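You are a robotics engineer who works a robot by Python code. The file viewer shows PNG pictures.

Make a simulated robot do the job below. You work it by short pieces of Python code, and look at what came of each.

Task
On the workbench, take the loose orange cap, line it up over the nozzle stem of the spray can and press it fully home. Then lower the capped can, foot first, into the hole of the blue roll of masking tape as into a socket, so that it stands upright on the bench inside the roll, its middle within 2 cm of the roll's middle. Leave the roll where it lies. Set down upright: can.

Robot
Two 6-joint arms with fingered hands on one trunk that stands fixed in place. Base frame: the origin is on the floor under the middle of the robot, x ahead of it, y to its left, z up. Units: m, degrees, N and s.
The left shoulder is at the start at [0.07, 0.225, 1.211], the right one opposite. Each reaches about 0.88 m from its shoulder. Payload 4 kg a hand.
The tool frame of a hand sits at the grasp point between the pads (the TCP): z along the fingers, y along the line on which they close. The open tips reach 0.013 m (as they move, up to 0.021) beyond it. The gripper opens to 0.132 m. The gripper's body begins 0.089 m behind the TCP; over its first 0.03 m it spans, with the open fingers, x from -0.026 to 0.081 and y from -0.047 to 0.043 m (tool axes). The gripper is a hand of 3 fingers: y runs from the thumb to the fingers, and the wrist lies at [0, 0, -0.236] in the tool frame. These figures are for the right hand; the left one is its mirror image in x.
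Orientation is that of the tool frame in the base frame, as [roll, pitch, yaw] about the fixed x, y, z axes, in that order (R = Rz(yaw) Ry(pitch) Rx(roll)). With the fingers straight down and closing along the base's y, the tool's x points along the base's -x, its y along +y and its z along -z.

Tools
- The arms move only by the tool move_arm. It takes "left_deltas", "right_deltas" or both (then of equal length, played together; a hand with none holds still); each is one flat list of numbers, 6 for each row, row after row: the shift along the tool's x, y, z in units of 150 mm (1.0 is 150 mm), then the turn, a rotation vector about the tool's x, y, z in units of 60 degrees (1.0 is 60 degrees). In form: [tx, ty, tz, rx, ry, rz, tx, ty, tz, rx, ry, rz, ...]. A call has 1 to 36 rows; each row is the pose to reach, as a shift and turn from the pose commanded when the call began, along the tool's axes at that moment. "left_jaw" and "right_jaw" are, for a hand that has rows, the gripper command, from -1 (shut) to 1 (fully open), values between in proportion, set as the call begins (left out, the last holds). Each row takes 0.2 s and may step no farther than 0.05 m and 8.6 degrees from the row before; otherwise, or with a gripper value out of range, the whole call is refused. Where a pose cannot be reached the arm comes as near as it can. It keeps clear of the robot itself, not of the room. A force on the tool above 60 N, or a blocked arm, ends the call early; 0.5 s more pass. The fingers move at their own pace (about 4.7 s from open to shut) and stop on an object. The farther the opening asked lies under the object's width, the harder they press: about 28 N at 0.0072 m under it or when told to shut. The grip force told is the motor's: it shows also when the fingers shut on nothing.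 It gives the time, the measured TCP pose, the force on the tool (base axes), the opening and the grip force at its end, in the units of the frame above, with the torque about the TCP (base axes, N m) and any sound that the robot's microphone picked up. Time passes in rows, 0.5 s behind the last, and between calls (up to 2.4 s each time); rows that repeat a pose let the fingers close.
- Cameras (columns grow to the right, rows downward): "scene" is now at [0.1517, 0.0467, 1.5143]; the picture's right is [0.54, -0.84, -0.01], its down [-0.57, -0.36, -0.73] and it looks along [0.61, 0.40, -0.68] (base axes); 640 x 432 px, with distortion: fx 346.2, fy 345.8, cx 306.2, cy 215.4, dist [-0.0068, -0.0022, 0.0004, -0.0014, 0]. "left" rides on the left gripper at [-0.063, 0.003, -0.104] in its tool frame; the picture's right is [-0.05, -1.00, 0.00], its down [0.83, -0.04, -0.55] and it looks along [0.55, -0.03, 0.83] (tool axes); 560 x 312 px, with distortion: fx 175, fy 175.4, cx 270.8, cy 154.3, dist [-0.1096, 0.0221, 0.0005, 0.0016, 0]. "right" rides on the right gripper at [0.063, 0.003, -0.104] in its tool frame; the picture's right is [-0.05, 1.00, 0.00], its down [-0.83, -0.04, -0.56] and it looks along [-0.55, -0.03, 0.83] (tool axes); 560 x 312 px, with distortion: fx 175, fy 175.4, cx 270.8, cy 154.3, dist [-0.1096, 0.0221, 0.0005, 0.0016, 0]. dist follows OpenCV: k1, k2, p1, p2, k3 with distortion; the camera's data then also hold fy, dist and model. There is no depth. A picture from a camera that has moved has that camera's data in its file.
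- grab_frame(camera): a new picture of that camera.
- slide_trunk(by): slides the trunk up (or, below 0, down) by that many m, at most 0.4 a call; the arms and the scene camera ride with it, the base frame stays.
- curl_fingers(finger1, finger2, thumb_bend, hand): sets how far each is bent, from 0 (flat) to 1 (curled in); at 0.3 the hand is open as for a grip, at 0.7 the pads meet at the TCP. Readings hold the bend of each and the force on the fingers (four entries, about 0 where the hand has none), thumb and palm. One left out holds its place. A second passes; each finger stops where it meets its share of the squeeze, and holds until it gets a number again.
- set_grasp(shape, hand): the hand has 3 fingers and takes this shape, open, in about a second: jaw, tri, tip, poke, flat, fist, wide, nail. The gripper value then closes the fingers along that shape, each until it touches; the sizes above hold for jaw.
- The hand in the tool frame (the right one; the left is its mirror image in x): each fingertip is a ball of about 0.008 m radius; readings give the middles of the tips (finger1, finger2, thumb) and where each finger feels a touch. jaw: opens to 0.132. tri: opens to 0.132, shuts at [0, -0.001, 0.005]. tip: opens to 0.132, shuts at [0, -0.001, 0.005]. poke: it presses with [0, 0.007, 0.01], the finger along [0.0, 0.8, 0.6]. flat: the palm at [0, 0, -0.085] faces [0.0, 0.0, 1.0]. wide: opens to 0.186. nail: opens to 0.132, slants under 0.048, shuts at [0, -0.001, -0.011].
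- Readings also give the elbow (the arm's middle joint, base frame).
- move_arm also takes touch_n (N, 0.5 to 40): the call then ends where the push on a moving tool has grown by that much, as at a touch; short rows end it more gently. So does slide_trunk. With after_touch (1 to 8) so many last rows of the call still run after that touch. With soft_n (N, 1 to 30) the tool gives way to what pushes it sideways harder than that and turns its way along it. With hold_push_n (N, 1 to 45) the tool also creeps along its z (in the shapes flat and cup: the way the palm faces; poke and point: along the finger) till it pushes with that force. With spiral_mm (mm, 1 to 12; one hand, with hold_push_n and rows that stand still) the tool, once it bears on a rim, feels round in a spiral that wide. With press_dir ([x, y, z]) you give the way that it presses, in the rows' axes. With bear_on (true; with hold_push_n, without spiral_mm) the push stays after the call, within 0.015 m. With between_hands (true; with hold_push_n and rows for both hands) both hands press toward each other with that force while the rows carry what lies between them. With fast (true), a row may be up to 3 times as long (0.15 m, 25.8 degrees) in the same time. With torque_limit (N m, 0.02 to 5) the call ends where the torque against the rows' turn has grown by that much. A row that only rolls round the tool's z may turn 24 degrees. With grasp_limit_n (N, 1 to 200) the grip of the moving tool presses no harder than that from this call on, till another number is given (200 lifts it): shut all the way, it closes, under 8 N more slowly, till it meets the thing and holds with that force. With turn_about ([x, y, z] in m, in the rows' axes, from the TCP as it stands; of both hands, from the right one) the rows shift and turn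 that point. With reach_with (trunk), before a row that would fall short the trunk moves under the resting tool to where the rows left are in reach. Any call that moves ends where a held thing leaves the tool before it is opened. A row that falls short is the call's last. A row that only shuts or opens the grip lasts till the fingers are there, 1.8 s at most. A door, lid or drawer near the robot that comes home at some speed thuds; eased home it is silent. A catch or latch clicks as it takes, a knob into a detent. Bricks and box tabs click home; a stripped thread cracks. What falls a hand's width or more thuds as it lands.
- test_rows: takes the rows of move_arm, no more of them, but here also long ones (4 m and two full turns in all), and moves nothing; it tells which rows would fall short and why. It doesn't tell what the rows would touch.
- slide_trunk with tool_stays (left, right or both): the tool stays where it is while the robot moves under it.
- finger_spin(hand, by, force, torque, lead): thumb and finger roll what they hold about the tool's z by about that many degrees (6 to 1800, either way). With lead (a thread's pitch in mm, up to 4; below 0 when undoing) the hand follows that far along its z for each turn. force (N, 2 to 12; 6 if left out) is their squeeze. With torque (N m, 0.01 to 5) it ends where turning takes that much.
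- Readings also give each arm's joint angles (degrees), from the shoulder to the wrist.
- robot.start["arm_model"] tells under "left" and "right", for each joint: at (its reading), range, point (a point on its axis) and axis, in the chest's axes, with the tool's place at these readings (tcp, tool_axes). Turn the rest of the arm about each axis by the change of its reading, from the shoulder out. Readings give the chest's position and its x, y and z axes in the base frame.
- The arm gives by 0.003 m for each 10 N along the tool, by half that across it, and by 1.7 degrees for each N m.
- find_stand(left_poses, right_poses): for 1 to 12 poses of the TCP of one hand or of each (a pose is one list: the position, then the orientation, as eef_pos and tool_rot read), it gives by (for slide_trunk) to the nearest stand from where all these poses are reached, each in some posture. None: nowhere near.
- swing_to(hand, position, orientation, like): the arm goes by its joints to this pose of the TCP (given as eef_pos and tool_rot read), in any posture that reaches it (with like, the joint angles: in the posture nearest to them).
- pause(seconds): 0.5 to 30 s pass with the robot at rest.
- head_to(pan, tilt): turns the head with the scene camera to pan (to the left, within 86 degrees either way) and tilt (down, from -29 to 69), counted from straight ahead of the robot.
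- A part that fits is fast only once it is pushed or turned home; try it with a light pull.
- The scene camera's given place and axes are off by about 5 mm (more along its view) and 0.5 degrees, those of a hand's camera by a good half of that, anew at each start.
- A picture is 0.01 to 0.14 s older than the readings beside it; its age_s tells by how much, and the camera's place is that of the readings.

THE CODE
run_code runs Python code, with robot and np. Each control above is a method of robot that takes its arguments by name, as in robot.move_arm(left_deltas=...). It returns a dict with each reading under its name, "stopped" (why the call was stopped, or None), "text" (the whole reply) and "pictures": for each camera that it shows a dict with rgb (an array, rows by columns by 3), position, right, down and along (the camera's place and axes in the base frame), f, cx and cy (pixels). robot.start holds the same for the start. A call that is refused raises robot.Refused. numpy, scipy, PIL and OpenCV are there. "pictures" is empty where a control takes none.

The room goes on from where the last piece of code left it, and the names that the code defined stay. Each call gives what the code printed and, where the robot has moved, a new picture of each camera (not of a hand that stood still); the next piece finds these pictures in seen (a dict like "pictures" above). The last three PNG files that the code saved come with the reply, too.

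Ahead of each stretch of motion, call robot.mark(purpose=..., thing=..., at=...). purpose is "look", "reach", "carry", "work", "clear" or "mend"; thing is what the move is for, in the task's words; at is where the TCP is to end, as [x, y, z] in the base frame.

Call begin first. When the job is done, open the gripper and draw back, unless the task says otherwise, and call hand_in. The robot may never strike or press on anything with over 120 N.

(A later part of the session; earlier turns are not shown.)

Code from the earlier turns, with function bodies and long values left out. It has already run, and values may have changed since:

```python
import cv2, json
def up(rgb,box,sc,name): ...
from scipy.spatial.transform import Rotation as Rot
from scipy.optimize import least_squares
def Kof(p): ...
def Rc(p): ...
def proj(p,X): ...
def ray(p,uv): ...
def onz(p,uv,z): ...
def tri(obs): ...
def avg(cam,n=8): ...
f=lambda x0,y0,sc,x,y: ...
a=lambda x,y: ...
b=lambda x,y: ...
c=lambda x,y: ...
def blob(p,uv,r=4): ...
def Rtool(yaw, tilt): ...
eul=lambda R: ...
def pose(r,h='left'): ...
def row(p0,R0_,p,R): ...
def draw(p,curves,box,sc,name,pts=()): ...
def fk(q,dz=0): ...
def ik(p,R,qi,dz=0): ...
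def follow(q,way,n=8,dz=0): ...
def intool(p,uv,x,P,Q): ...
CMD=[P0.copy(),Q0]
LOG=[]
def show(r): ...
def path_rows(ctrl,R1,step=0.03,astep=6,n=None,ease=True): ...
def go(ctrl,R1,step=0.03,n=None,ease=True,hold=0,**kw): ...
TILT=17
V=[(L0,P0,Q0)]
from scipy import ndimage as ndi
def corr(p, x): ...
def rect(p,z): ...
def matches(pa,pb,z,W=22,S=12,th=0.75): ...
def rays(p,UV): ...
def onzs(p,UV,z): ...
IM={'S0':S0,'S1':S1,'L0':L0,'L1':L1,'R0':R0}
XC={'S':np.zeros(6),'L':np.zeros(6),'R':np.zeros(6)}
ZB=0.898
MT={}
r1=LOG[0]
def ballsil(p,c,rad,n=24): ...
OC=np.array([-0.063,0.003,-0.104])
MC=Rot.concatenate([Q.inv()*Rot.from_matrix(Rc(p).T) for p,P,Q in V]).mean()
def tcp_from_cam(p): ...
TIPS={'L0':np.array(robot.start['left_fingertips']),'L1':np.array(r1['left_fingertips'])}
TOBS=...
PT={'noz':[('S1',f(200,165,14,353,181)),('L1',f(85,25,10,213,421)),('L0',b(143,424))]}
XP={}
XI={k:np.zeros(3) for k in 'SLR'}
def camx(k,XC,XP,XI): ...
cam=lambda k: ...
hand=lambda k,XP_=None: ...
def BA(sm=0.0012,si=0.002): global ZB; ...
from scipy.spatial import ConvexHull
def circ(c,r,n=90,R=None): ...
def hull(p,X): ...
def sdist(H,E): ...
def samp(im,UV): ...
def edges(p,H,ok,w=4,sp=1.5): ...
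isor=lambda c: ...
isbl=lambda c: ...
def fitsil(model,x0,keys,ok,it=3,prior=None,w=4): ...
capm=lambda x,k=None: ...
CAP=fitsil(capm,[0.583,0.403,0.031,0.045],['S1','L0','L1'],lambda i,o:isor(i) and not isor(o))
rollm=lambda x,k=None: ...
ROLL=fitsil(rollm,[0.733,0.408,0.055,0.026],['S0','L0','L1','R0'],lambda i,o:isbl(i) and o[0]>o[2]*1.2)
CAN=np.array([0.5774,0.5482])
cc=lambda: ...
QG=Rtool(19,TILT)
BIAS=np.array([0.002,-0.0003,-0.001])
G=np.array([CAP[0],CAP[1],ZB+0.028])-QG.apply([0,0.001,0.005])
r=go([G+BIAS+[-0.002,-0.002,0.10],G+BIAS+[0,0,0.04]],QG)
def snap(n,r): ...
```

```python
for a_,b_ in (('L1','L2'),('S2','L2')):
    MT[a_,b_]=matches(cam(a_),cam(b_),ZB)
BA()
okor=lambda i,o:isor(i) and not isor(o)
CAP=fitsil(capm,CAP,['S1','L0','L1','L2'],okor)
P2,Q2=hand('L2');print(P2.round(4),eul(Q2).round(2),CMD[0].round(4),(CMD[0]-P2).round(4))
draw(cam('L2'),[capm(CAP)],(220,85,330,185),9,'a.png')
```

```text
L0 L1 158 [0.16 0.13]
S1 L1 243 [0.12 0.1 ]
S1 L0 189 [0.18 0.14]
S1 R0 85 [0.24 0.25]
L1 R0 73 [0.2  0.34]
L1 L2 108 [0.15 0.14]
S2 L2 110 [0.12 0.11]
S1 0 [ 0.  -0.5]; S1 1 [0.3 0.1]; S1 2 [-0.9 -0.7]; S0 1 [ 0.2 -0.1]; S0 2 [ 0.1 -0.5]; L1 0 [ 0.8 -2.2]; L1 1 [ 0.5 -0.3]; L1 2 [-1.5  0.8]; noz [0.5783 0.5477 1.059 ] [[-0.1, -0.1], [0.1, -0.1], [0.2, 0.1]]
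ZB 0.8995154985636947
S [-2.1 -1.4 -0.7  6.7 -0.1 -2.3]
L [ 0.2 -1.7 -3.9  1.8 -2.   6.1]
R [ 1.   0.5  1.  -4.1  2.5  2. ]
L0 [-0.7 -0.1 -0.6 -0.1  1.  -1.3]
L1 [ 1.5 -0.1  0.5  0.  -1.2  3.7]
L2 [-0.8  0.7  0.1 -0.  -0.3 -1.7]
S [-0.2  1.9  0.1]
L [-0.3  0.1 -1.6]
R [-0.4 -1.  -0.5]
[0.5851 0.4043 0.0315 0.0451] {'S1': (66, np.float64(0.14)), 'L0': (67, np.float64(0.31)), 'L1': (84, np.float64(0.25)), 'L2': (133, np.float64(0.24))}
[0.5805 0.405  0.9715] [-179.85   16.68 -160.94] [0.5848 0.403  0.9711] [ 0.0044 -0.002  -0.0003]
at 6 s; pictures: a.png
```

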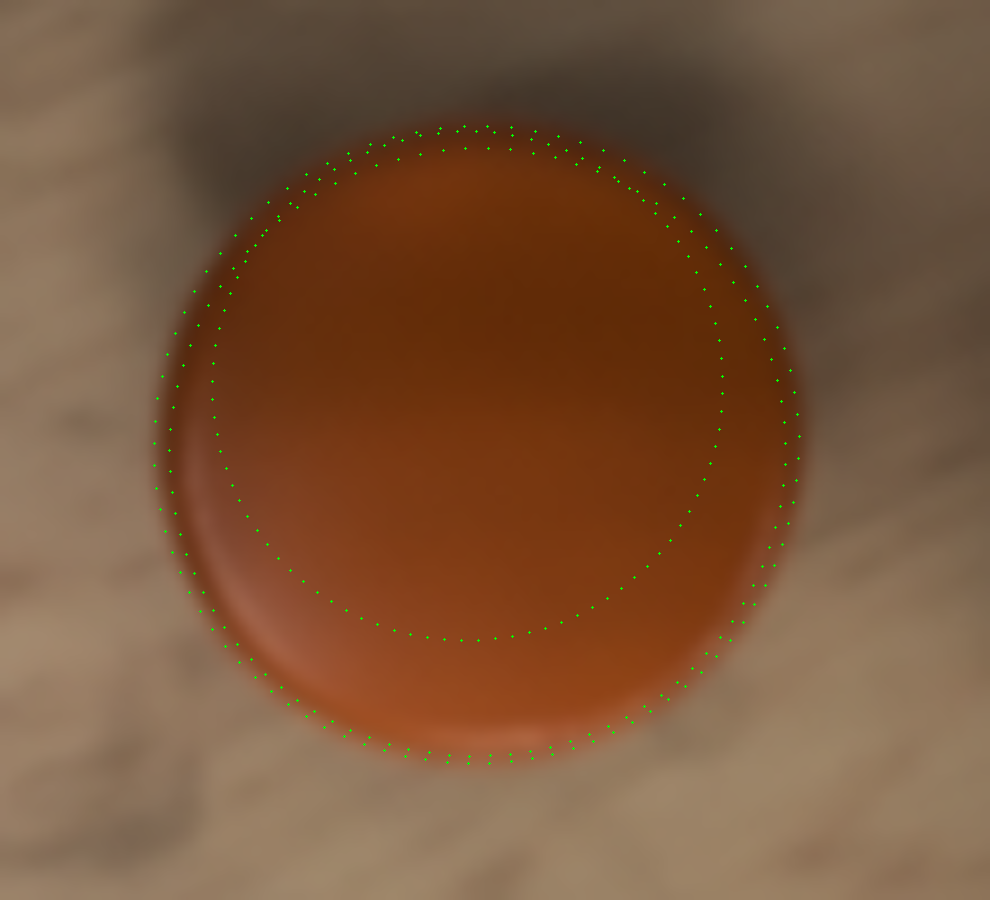

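```python
tg=CMD[0]+[0.003,-0.0018,-0.0395]
robot.mark(purpose='reach',thing='orange cap',at=[0.584,0.403,0.932])
r=go([tg],QG,n=4,left_jaw=0.2)
r=robot.move_arm(left_deltas=[0.]*12,left_jaw=-1);LOG.append(r);print(r['text'])
snap(3,r)
up(IM['L3']['rgb'],(130,60,430,260),5,'a.png');up(IM['S3']['rgb'],(200,165,345,275),9,'b.png')
```

```text
stopped None
time_s 7.1
left_eef_pos [0.5843, 0.4028, 0.9313]
left_tool_rot [-179.8, 16.5, -160.8]
left_contact_force [0.0, -0.2, 0.4]
left_wrist_torque [0.02, -0.02, -0.02]
left_opening 0.0764
left_finger_force 0.0
left_finger forces [0.0, 0.0, 0.1, 0.0, 0.0, 0.0]
left_fingertips [[-0.0125, 0.0443, 0.0057], [0.0116, 0.0436, 0.0058], [0.0002, -0.0462, 0.0042]]
left_joint angles [138.1, 31.6, 0.0, 99.8, -55.3, -25.0, 132.4]
chest position [0.023, 0.0001, 1.2107]
time_s: 8.6
left_eef_pos: [0.5845, 0.4028, 0.9312]
left_tool_rot: [-179.8, 16.6, -160.8]
left_contact_force: [-0.2, -0.7, 0.2]
left_mean force: [0.09, 0.24, -0.01]
left_wrist_torque: [-0.01, 0.04, 0.0]
left_opening: 0.057
left_finger_force: 27.8
left_shape: jaw
left_bend: [0.53, 0.53, 0.52]
left_finger forces: [13.4, 13.0, 0.0, 0.1, 25.9, 0.0]
left_fingertips: [[-0.0123, 0.0363, 0.0053], [0.0121, 0.0356, 0.005], [0.0001, -0.0379, 0.004]]
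left_touch: [[-0.0112, 0.0314, 0.0048], [0.0098, 0.0306, 0.0058], [-0.0013, -0.0328, 0.0036]]
left_joint angles: [138.1, 31.7, 0.0, 99.8, -55.3, -25.0, 132.3]
left_elbow: [0.2755, 0.3936, 1.394]
right_eef_pos: [0.5472, -0.2262, 1.2384]
right_tool_rot: [-179.9, -0.2, -180.0]
right_contact_force: [1.2, 0.3, 0.2]
right_mean force: [-0.07, -0.08, -0.13]
right_wrist_torque: [-0.01, -0.01, 0.01]
right_opening: 0.1319
right_finger_force: 0.0
right_shape: jaw
right_bend: [0.3, 0.3, 0.3]
right_finger forces: [0.0, 0.0, 0.0, 0.0, 0.0, 0.0]
right_fingertips: [[0.0126, 0.0743, 0.0049], [-0.0121, 0.0739, 0.0057], [0.0001, -0.0744, 0.0041]]
right_joint angles: [161.5, 0.1, 0.0, 80.5, -0.1, -80.0, -90.0]
right_elbow: [0.2026, -0.2237, 1.5068]
left joints allow a turn about the tool's z of: [300.0, -40.0]
trunk travel left (down, up): [-0.744, 0.096]
chest position: [0.023, 0.0001, 1.2107]
chest axes: [[0.9998, 0.0, -0.0192], [0.0, 1.0, 0.0], [0.0192, 0.0, 0.9998]]
head pan, tilt: [32.7, 41.8]
at 9 s; pictures: scene, left, a.png, b.png
```

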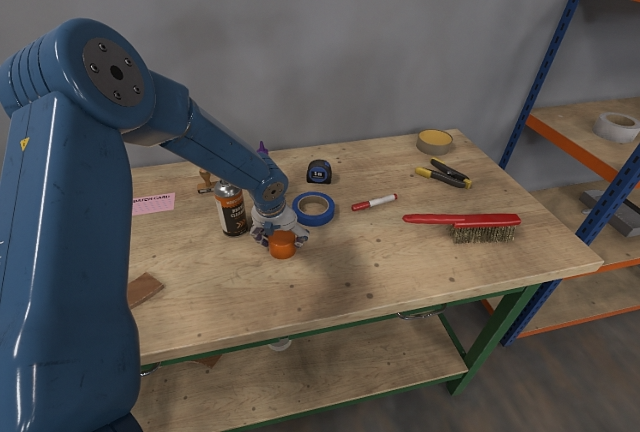

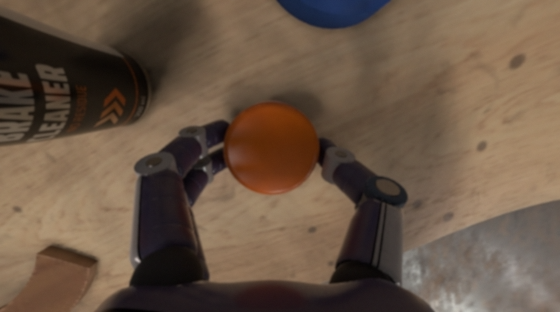

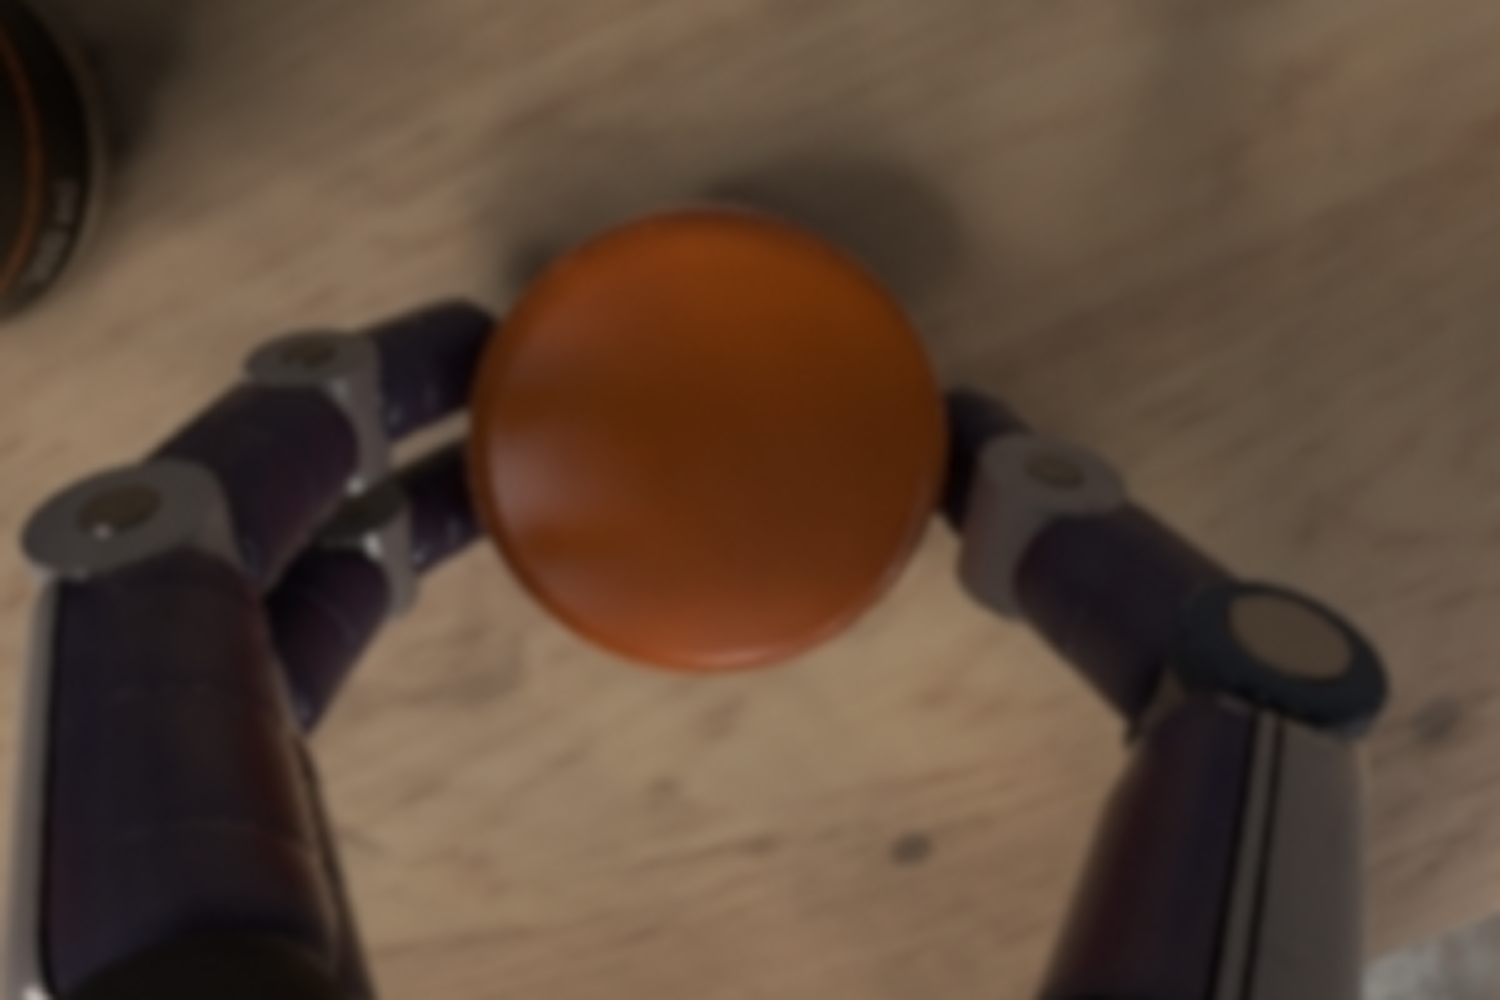

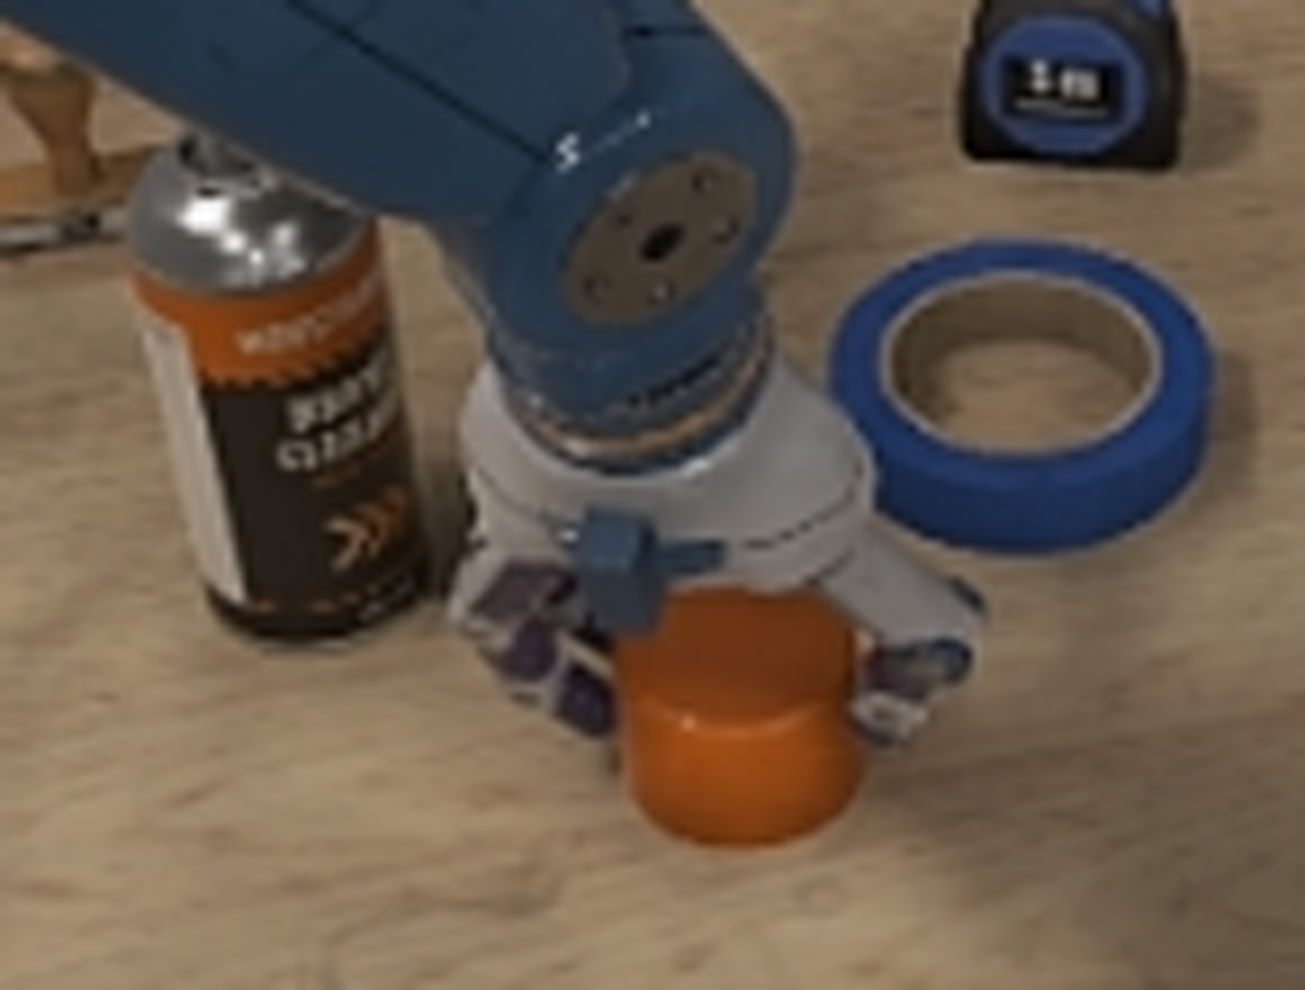

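```python
MT['L2','L3']=matches(cam('L2'),cam('L3'),ZB)
BA()
CAP3=fitsil(capm,CAP,['S3','L3'],okor,prior=lambda y:(y[2:]-CAP[2:])/0.0002)
P3,Q3=hand('L3');print(P3.round(4),CMD[0].round(4))
NOZ=tri([(cam(k),uv) for k,uv in PT['noz']])[0];print(NOZ)
CG=CMD[0].copy()
d=np.r_[NOZ[:2]-CAP3[:2],NOZ[2]+0.012-ZB];print(d)
ctrl=[CG+[0,0,0.19],CG+[0,0.01,0.225],CG+d]
for u in np.linspace(0,1,11):
    q=3*u*(1-u)**2*(ctrl[0]-CG)+3*u*u*(1-u)*(ctrl[1]-CG)+u**3*d;print('gap to can axis %.3f  cap rim z %.3f'%(np.linalg.norm((d-q)[:2]),ZB+q[2]))
robot.mark(purpose='carry',thing='orange cap',at=(P3+d).round(4).tolist())
r=go(ctrl,QG,step=0.035)
snap(4,r)
up(IM['L4']['rgb'],(130,60,430,260),5,'a.png');up(IM['S4']['rgb'],(180,125,290,245),9,'b.png')
```

```text
L0 L1 158 [0.16 0.13]
S1 L1 243 [0.12 0.1 ]
S1 L0 189 [0.17 0.14]
S1 R0 85 [0.23 0.24]
L1 R0 73 [0.2  0.33]
L1 L2 108 [0.15 0.14]
S2 L2 110 [0.12 0.11]
L2 L3 54 [0.09 0.09]
S1 0 [ 0.  -0.5]; S1 1 [0.3 0.1]; S1 2 [-0.9 -0.6]; S0 1 [ 0.3 -0.1]; S0 2 [ 0.1 -0.5]; L1 0 [ 0.8 -2.2]; L1 1 [ 0.5 -0.3]; L1 2 [-1.6  0.8]; noz [0.5782 0.5477 1.0589] [[-0.1, -0.1], [0.1, -0.1], [0.2, 0.1]]
ZB 0.8994605432323337
S [-2.1 -1.4 -0.8  6.5 -0.  -2.5]
L [ 0.1 -1.7 -4.1  1.7 -1.5  5.9]
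R [ 0.9  0.5  1.  -4.1  2.4  1.8]
L0 [-0.7 -0.1 -0.5 -0.2  0.7 -1.1]
L1 [ 1.6 -0.   0.7 -0.1 -1.6  3.7]
L2 [-0.8  0.8  0.3 -0.1 -0.7 -1.7]
L3 [-0.2 -0.3 -0.4  0.2  1.1 -0.3]
S [-0.1  2.   0.2]
L [-0.1  0.3 -1.7]
R [-0.4 -0.9 -0.5]
[0.5852 0.4044 0.0317 0.0451] {'S3': (50, np.float64(0.29)), 'L3': (182, np.float64(0.25))}
[0.5841 0.4041 0.9316] [0.5878 0.4012 0.9316]
[0.57822703 0.547671   1.05889304]
[-0.0069961   0.14323788  0.1714325 ]
gap to can axis 0.143  cap rim z 0.899
gap to can axis 0.143  cap rim z 0.952
gap to can axis 0.141  cap rim z 0.995
gap to can axis 0.138  cap rim z 1.030
gap to can axis 0.131  cap rim z 1.057
gap to can axis 0.122  cap rim z 1.077
gap to can axis 0.108  cap rim z 1.088
gap to can axis 0.090  cap rim z 1.093
gap to can axis 0.066  cap rim z 1.092
gap to can axis 0.036  cap rim z 1.084
gap to can axis 0.000  cap rim z 1.071
stopped None
time_s 11.7
left_eef_pos [0.5776, 0.5443, 1.1033]
left_tool_rot [-179.9, 16.8, -161.0]
left_contact_force [0.6, -0.1, -0.5]
left_wrist_torque [0.0, -0.01, 0.01]
left_opening 0.0568
left_finger_force 27.9
left_finger forces [13.5, 13.5, 0.1, 0.0, 26.8, 0.0]
left_fingertips [[-0.0123, 0.0363, 0.0053], [0.0114, 0.036, 0.0055], [0.0001, -0.0379, 0.004]]
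left_joint angles [157.5, 47.0, 0.0, 79.9, -48.2, -57.0, 102.9]
chest position [0.0228, 0.0001, 1.2107]
at 12 s; pictures: scene, left, a.png, b.png
```

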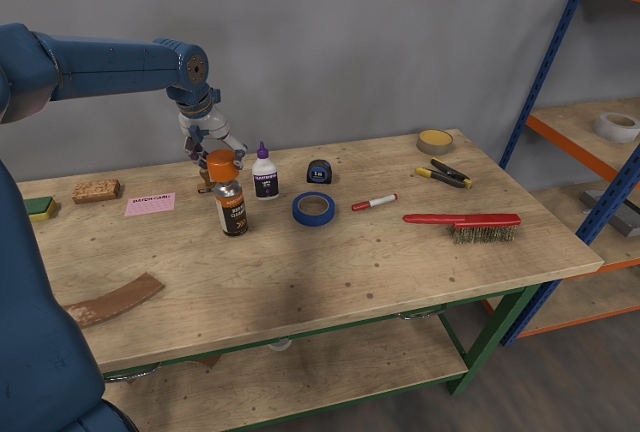

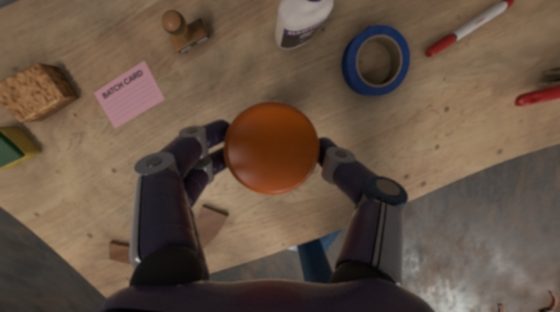

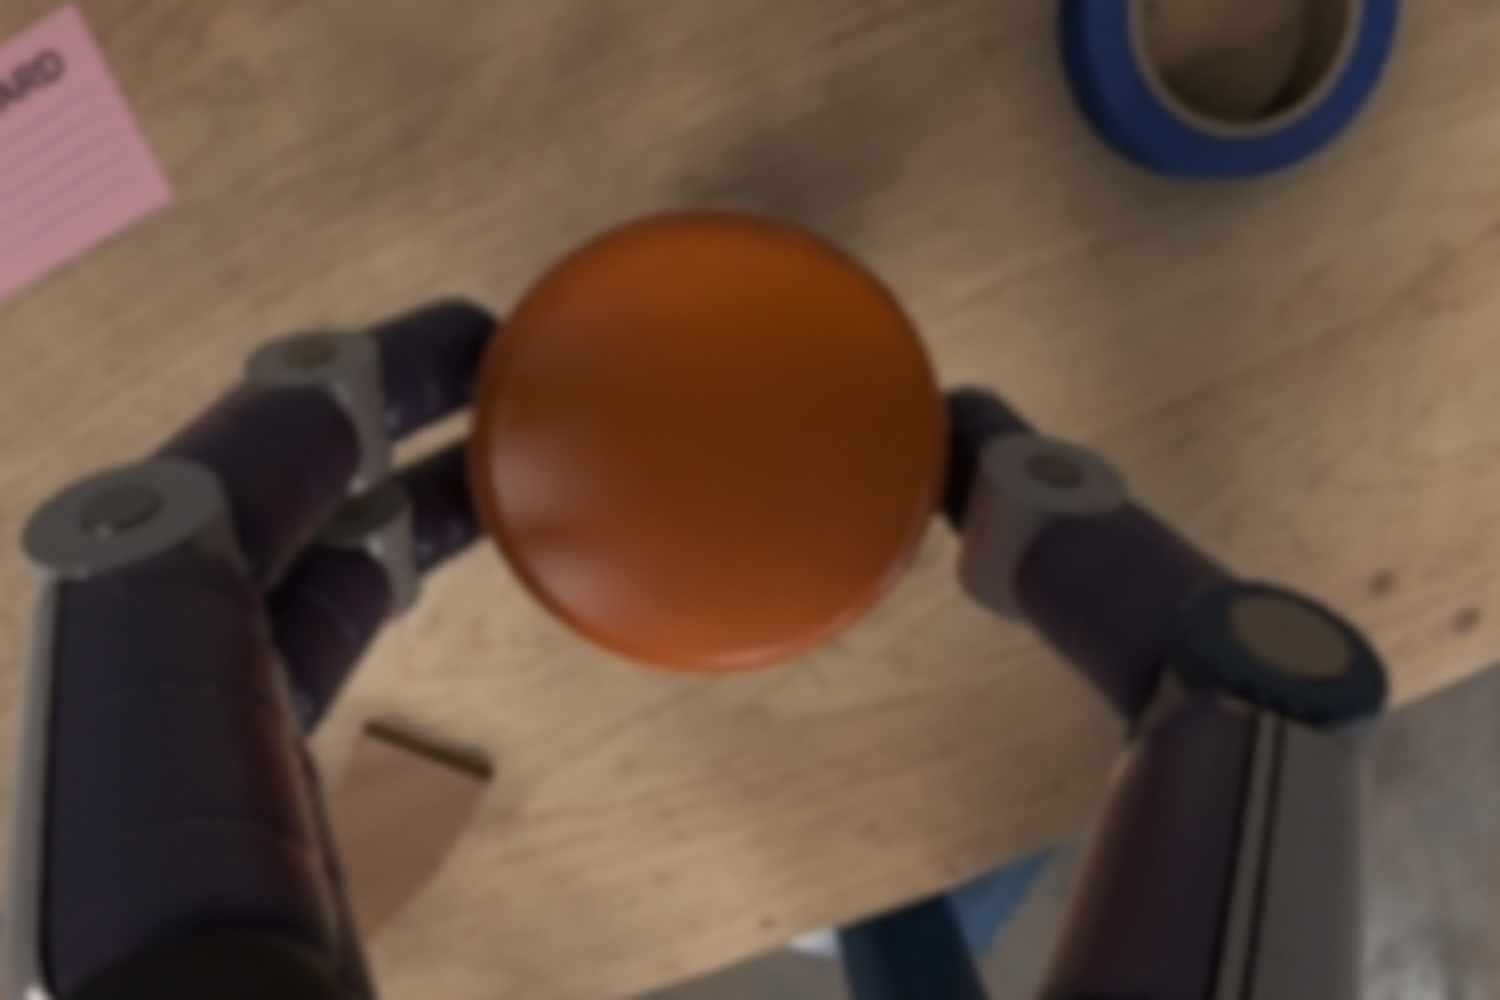

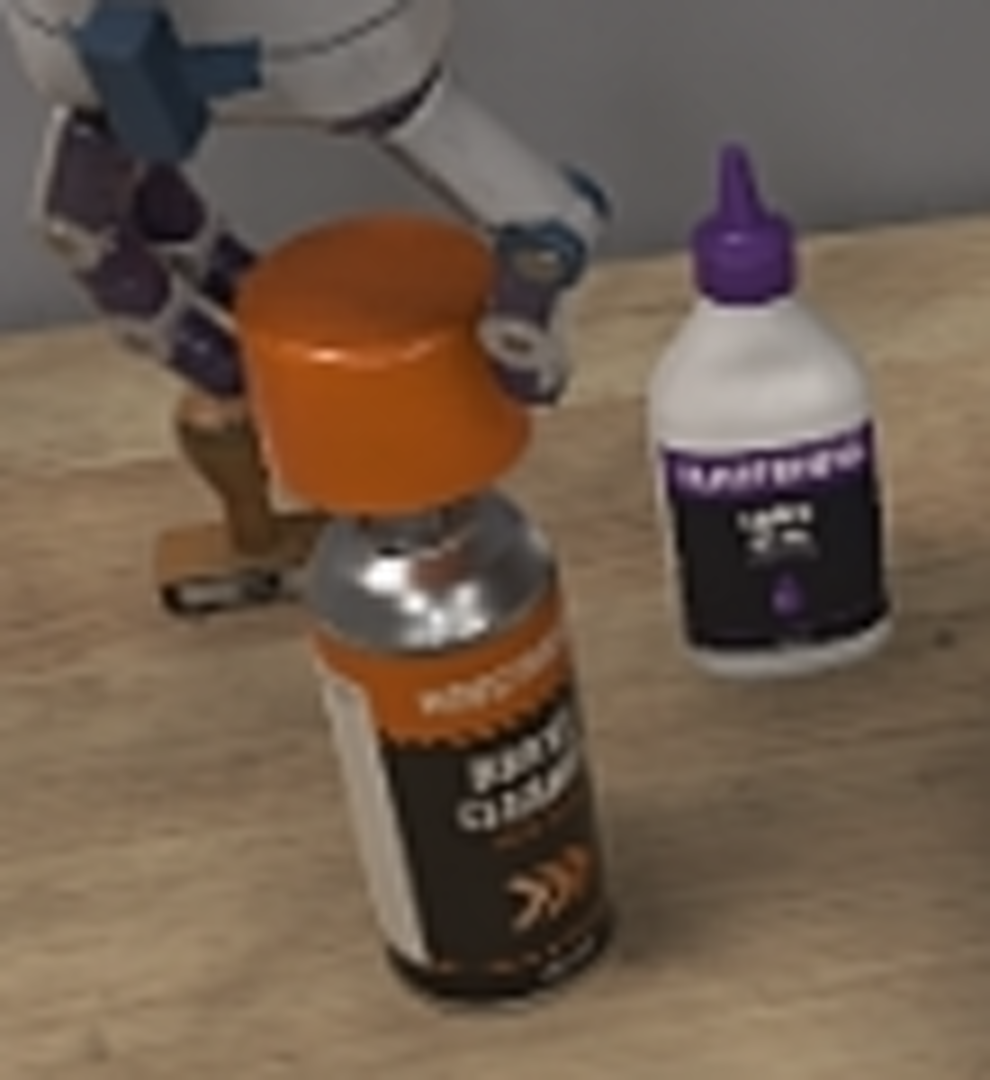

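```python
for a_,b_ in (('L1','L4'),('S4','L4'),('L0','L4'),('L2','L4')):
    MT[a_,b_]=matches(cam(a_),cam(b_),ZB)
BA()
NOZ=tri([(cam(k),uv) for k,uv in PT['noz']])[0];print('noz',NOZ)
CAP3=fitsil(capm,CAP,['S3','L3'],okor,prior=lambda y:(y[2:]-CAP[2:])/0.0002)
P3,Q3=hand('L3');P4,Q4=hand('L4')
cb=Q3.inv().apply(np.r_[CAP3[:2],ZB]-P3);ax=Q3.inv().apply([0,0,1])
print('cap rim by hand pose',(P4+Q4.apply(cb)).round(4),'axis',Q4.apply(ax).round(4))
def capf(x,k=None):
    R=Rot.from_rotvec([x[3],x[4],0]);return x[:3]+R.apply(capm([0,0,CAP[2],CAP[3]])-[0,0,ZB])
CF=fitsil(capf,np.r_[P4+Q4.apply(cb),0,0],['S4','L4'],okor)
# can axis from its outline
canm=lambda x,k=None:np.r_[circ([x[0],x[1],ZB+.003],x[2]),circ([x[0],x[1],1.022],x[2])]
iswood=lambda c:c[0]>70 and .72<c[1]/c[0]<.92 and .5<c[2]/c[0]<.76
CN=fitsil(canm,[NOZ[0],NOZ[1],0.0312],['S1','L0','L1','L2','L3'],lambda i,o:iswood(o) and (i.max()<60))
cc=lambda:[circ([*NOZ[:2],z],r_,60) for z,r_ in ((ZB,.0312),(1.023,.0312))]
draw(cam('S4'),cc()+[capf(CF)],(190,140,270,245),11,'b.png');draw(cam('L2'),cc(),(0,0,200,150),6,'a.png')
```

```text
L0 L1 158 [0.16 0.14]
S1 L1 243 [0.12 0.11]
S1 L0 189 [0.18 0.16]
S1 R0 85 [0.23 0.24]
L1 R0 73 [0.24 0.35]
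L1 L2 108 [0.13 0.13]
S2 L2 110 [0.13 0.1 ]
L2 L3 54 [0.09 0.08]
L1 L4 165 [0.12 0.15]
S4 L4 221 [0.16 0.13]
L0 L4 94 [0.21 0.19]
L2 L4 73 [0.08 0.11]
S1 0 [-0.  -0.4]; S1 1 [0.2 0.1]; S1 2 [-0.9 -0.6]; S0 1 [ 0.2 -0.1]; S0 2 [ 0.1 -0.5]; L1 0 [ 0.8 -2.1]; L1 1 [ 0.6 -0.3]; L1 2 [-1.7  0.6]; noz [0.5789 0.5477 1.0592] [[-0.1, -0.1], [0.1, -0.1], [0.3, 0.1]]
ZB 0.8998703776478238
S [-2.6 -1.4 -0.6  6.9  0.5 -1.2]
L [ 0.2 -1.7 -4.3  1.2 -1.8  7.4]
R [ 1.1  0.3  1.  -3.7  2.3  2.8]
L0 [-0.6 -0.1 -0.6 -0.1 -0.2 -1.2]
L1 [ 1.8 -0.2  0.4  0.2 -2.1  3.9]
L2 [-0.6  0.7  0.1  0.2 -0.9 -1.5]
L3 [-0.1 -0.4 -0.6  0.4  1.1 -0.2]
L4 [-0.5  0.6  0.7 -0.9  1.6 -0.2]
S [-0.1  1.5  0.2]
L [ 0.2  0.  -1.6]
R [-0.4 -1.  -0.4]
noz [0.57887424 0.54768054 1.05915374]
[0.5855 0.4044 0.0317 0.0451] {'S3': (49, np.float64(0.28)), 'L3': (182, np.float64(0.25))}
cap rim by hand pose [0.5779 0.5465 1.071 ] axis [-0.0023 -0.0021  1.    ]
[ 0.5778  0.5459  1.0717 -0.0134  0.0166] {'S4': (65, np.float64(0.32)), 'L4': (174, np.float64(0.25))}
[0.5759 0.5446 0.0291] {'S1': (20, np.float64(0.47)), 'L0': (36, np.float64(0.69)), 'L1': (15, np.float64(1.39)), 'L2': (51, np.float64(0.65)), 'L3': (124, np.float64(0.61))}
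at 12 s; pictures: b.png, a.png
```

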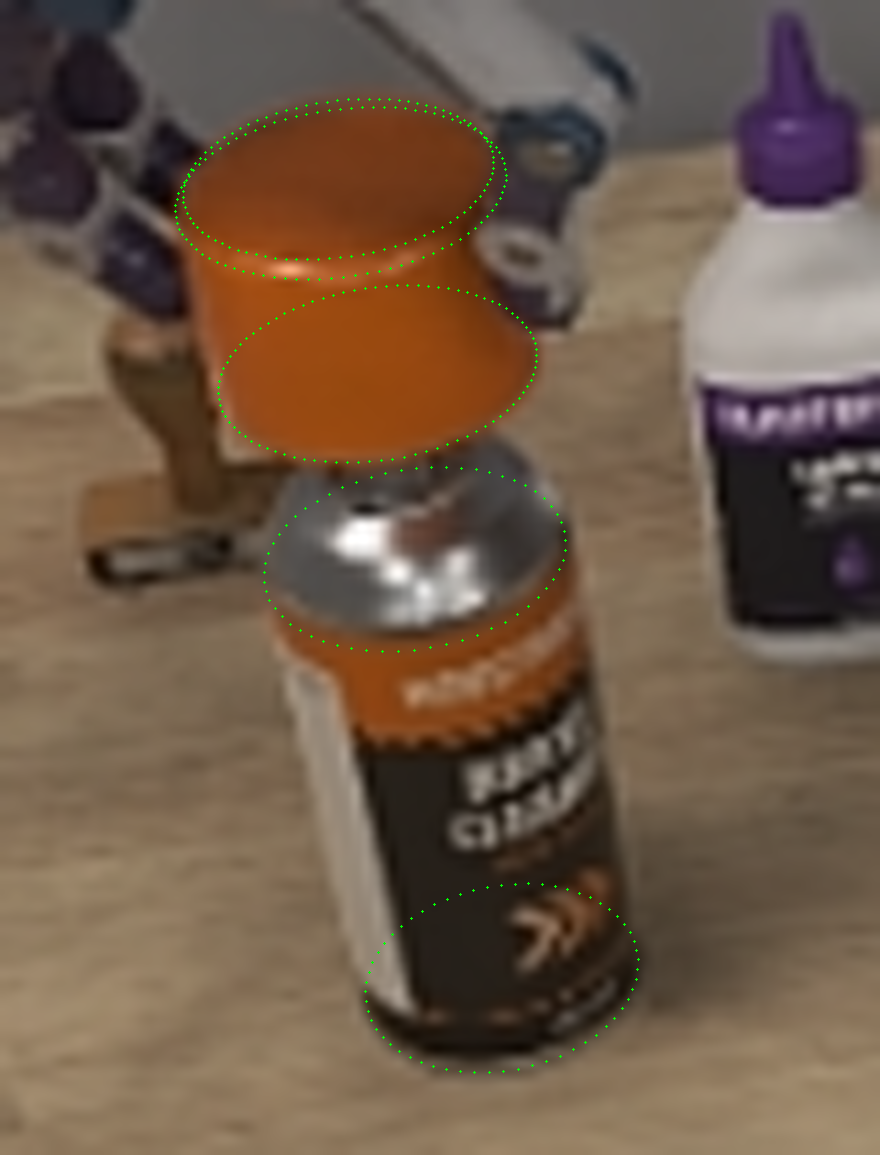

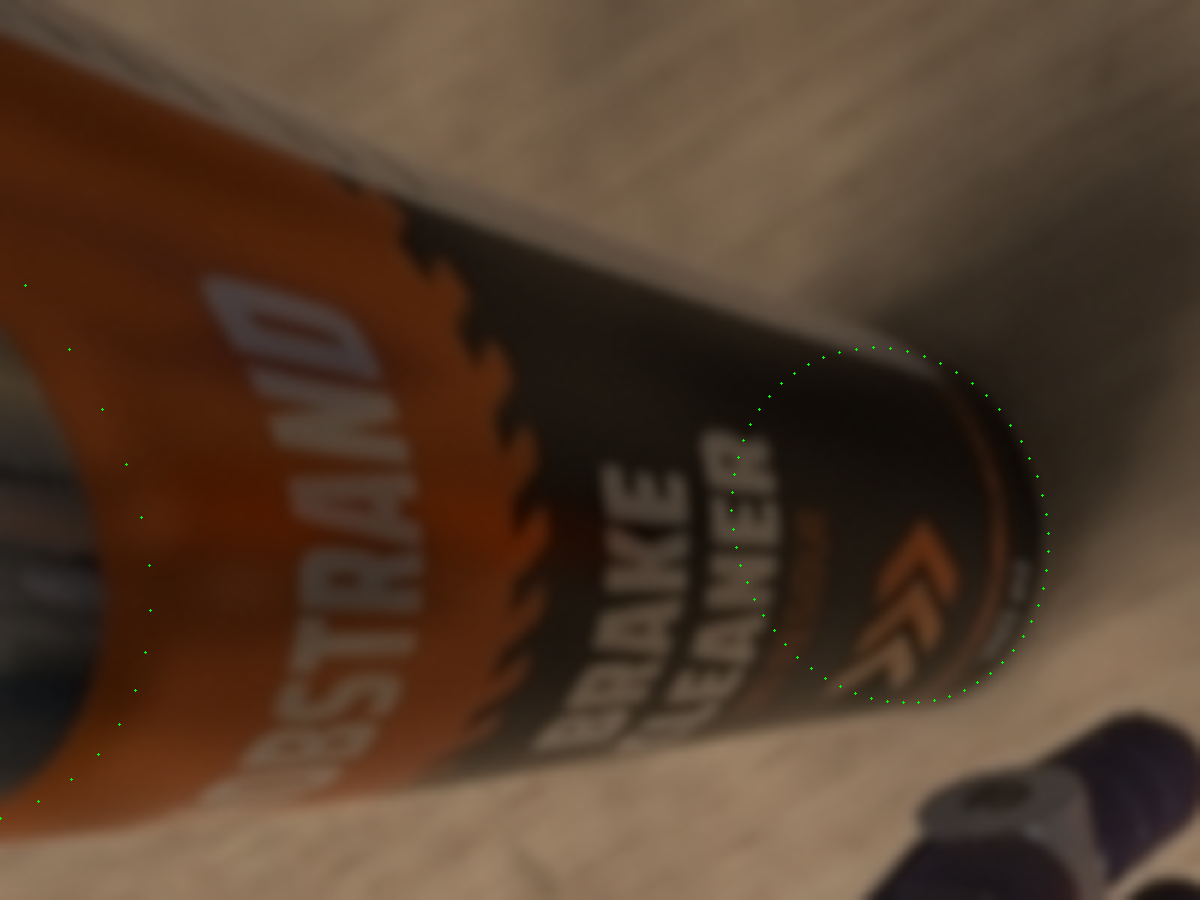

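```python
C4=CMD[0].copy()
def brief(r):
    for l in r['text'].split('\n'):
        if not l.startswith(('right','trunk','chest a','head','left joints allow','left_shape','left_elbow')): print(l)
def lin(offs,**kw):
    rows=[float(v) for o in offs for v in row(CMD[0],CMD[1],CMD[0]+np.array(o),CMD[1])]
    r=robot.move_arm(left_deltas=rows,**kw);LOG.append(r);brief(r)
    if r['stopped'] is None and 'hold_push_n' not in kw: CMD[0]=CMD[0]+np.array(offs[-1])
    else: CMD[0]=pose(r)[0]+[0.0035,-0.001,0]
    return r
robot.mark(purpose='work',thing='orange cap',at=[0.578,0.546,1.055])
zs=[-0.004,-0.008]+list(np.arange(-0.011,-0.056,-0.0025))
r=lin([[0.0009,0.0012,z] for z in zs],touch_n=2.5)
snap(5,r)
up(IM['L5']['rgb'],(130,60,430,260),4,'a.png');up(IM['S5']['rgb'],(180,125,290,245),9,'b.png')
```

```text
time_s: 15.7
left_eef_pos: [0.579, 0.5464, 1.0625]
left_tool_rot: [180.0, 16.8, -161.0]
left_contact_force: [-1.1, 0.0, 0.9]
left_wrist_torque: [0.06, 0.05, 0.0]
left_opening: 0.0568
left_finger_force: 28.0
left_bend: [0.53, 0.53, 0.52]
left_finger forces: [13.6, 13.6, 0.1, 0.0, 26.7, 0.0]
left_fingertips: [[-0.0123, 0.0363, 0.0053], [0.0114, 0.036, 0.0055], [0.0001, -0.0379, 0.004]]
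left_touch: [[-0.0107, 0.0311, 0.0054], [0.0096, 0.0313, 0.0061], [-0.001, -0.0333, 0.004]]
left_joint angles: [154.0, 48.8, 0.0, 81.7, -50.5, -52.3, 104.5]
chest position: [0.0227, -0.0002, 1.2107]
stopped in row 17 (left hand): the force on the tool changed by as much as was asked; the commanded pose now lies on the row's line, as far along as the tool got
at 16 s; pictures: scene, left, a.png, b.png
```

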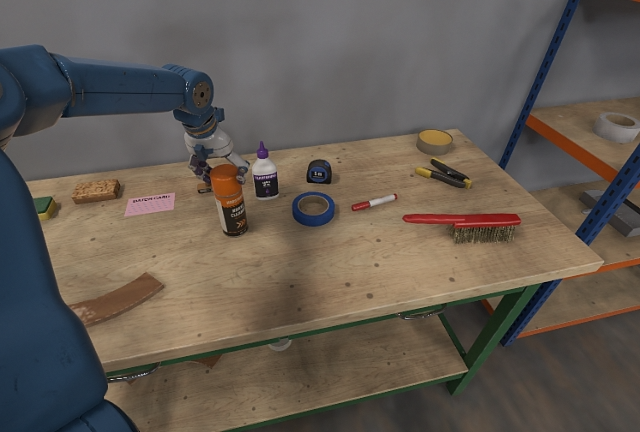

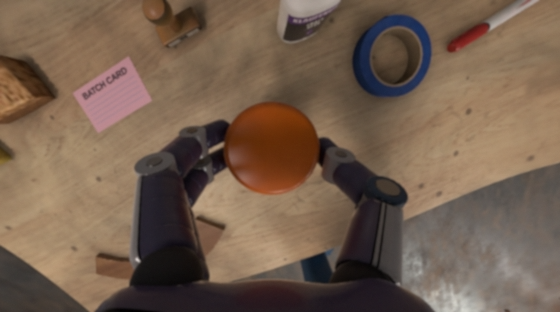

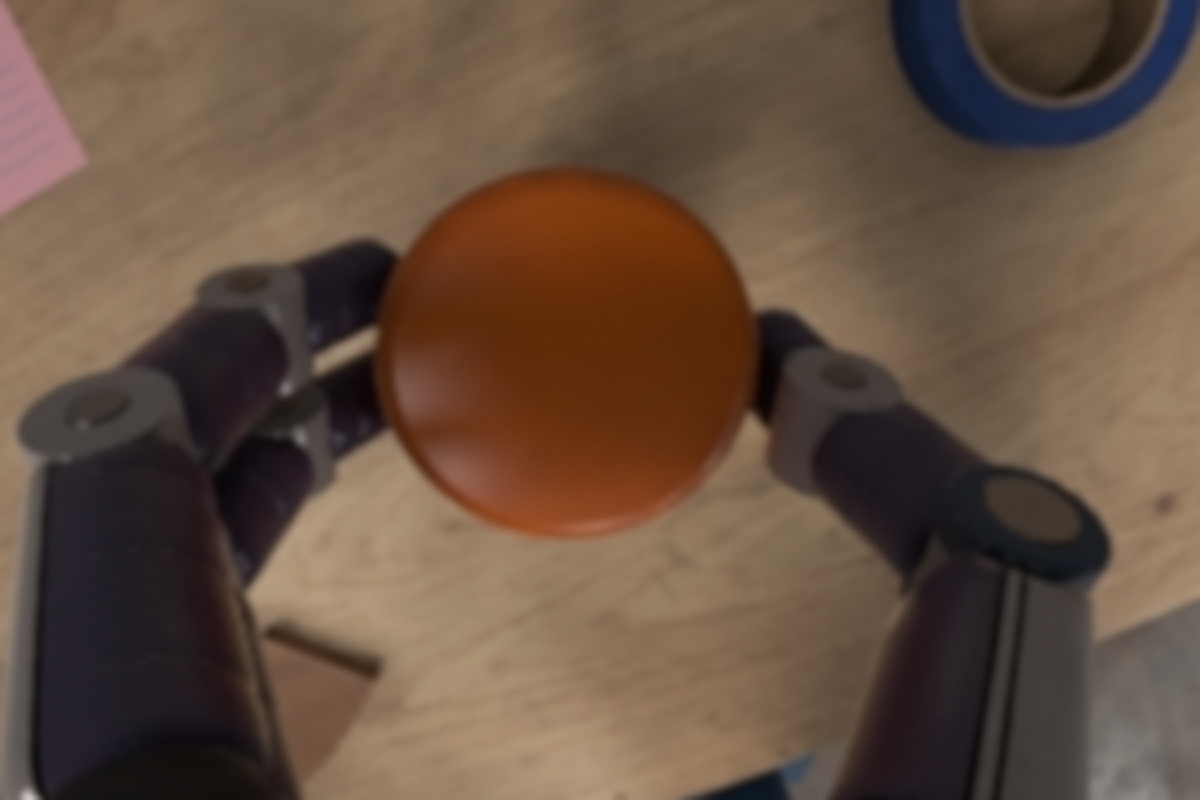

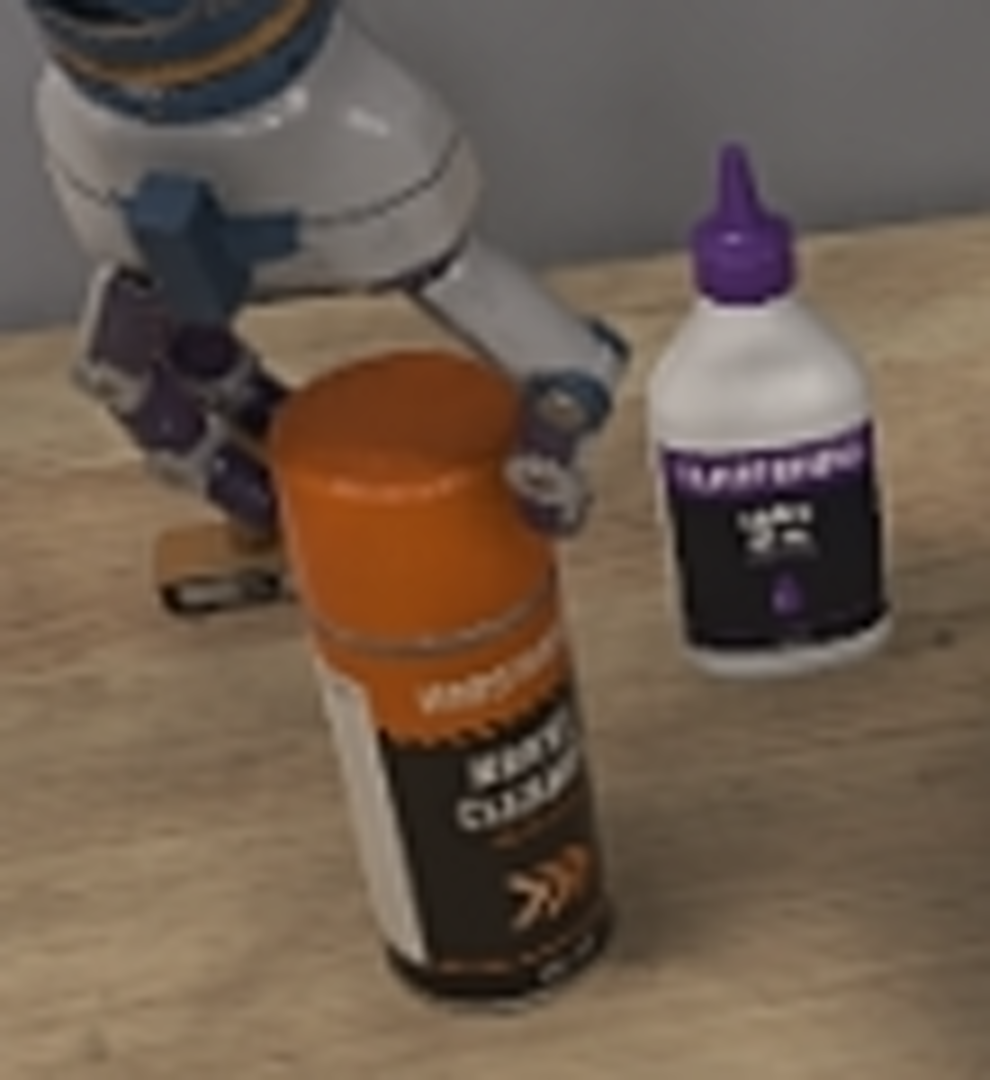

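```python
fw=np.array([np.cos(np.radians(19)),np.sin(np.radians(19)),0])
pd=QG.inv().apply(np.array([0,0,-1.])+0.1*fw);pd/=np.linalg.norm(pd)
robot.mark(purpose='work',thing='orange cap',at=[0.579,0.546,1.058])
r=lin([[0,0,0]]*9,hold_push_n=25,press_dir=pd.tolist())
snap(6,r)
up(IM['L6']['rgb'],(130,60,430,260),4,'a.png');up(np.hstack([IM[k]['rgb'][155:242,200:255] for k in ('S5','S6')]),(0,0,110,87),12,'b.png')
```

```text
time_s: 17.6
left_eef_pos: [0.5796, 0.546, 1.0593]
left_tool_rot: [179.7, 17.7, -161.0]
left_contact_force: [-3.3, -0.7, 23.9]
left_mean force: [-3.02, -0.55, 17.79]
left_wrist_torque: [0.07, 0.06, 0.03]
left_opening: 0.0566
left_finger_force: 28.4
left_bend: [0.53, 0.54, 0.52]
left_finger forces: [14.9, 16.0, 0.0, 0.0, 30.0, 0.0]
left_fingertips: [[-0.0123, 0.0363, 0.0053], [0.0125, 0.0365, 0.005], [0.0001, -0.0379, 0.004]]
left_touch: [[-0.0108, 0.0311, 0.0047], [0.0105, 0.0311, 0.0055], [-0.0008, -0.0329, 0.0049]]
left_joint angles: [153.1, 48.8, 0.0, 81.6, -50.8, -50.8, 104.7]
chest position: [0.0186, -0.0021, 1.2101]
heard: snap
at 18 s; pictures: scene, right, a.png, b.png
```

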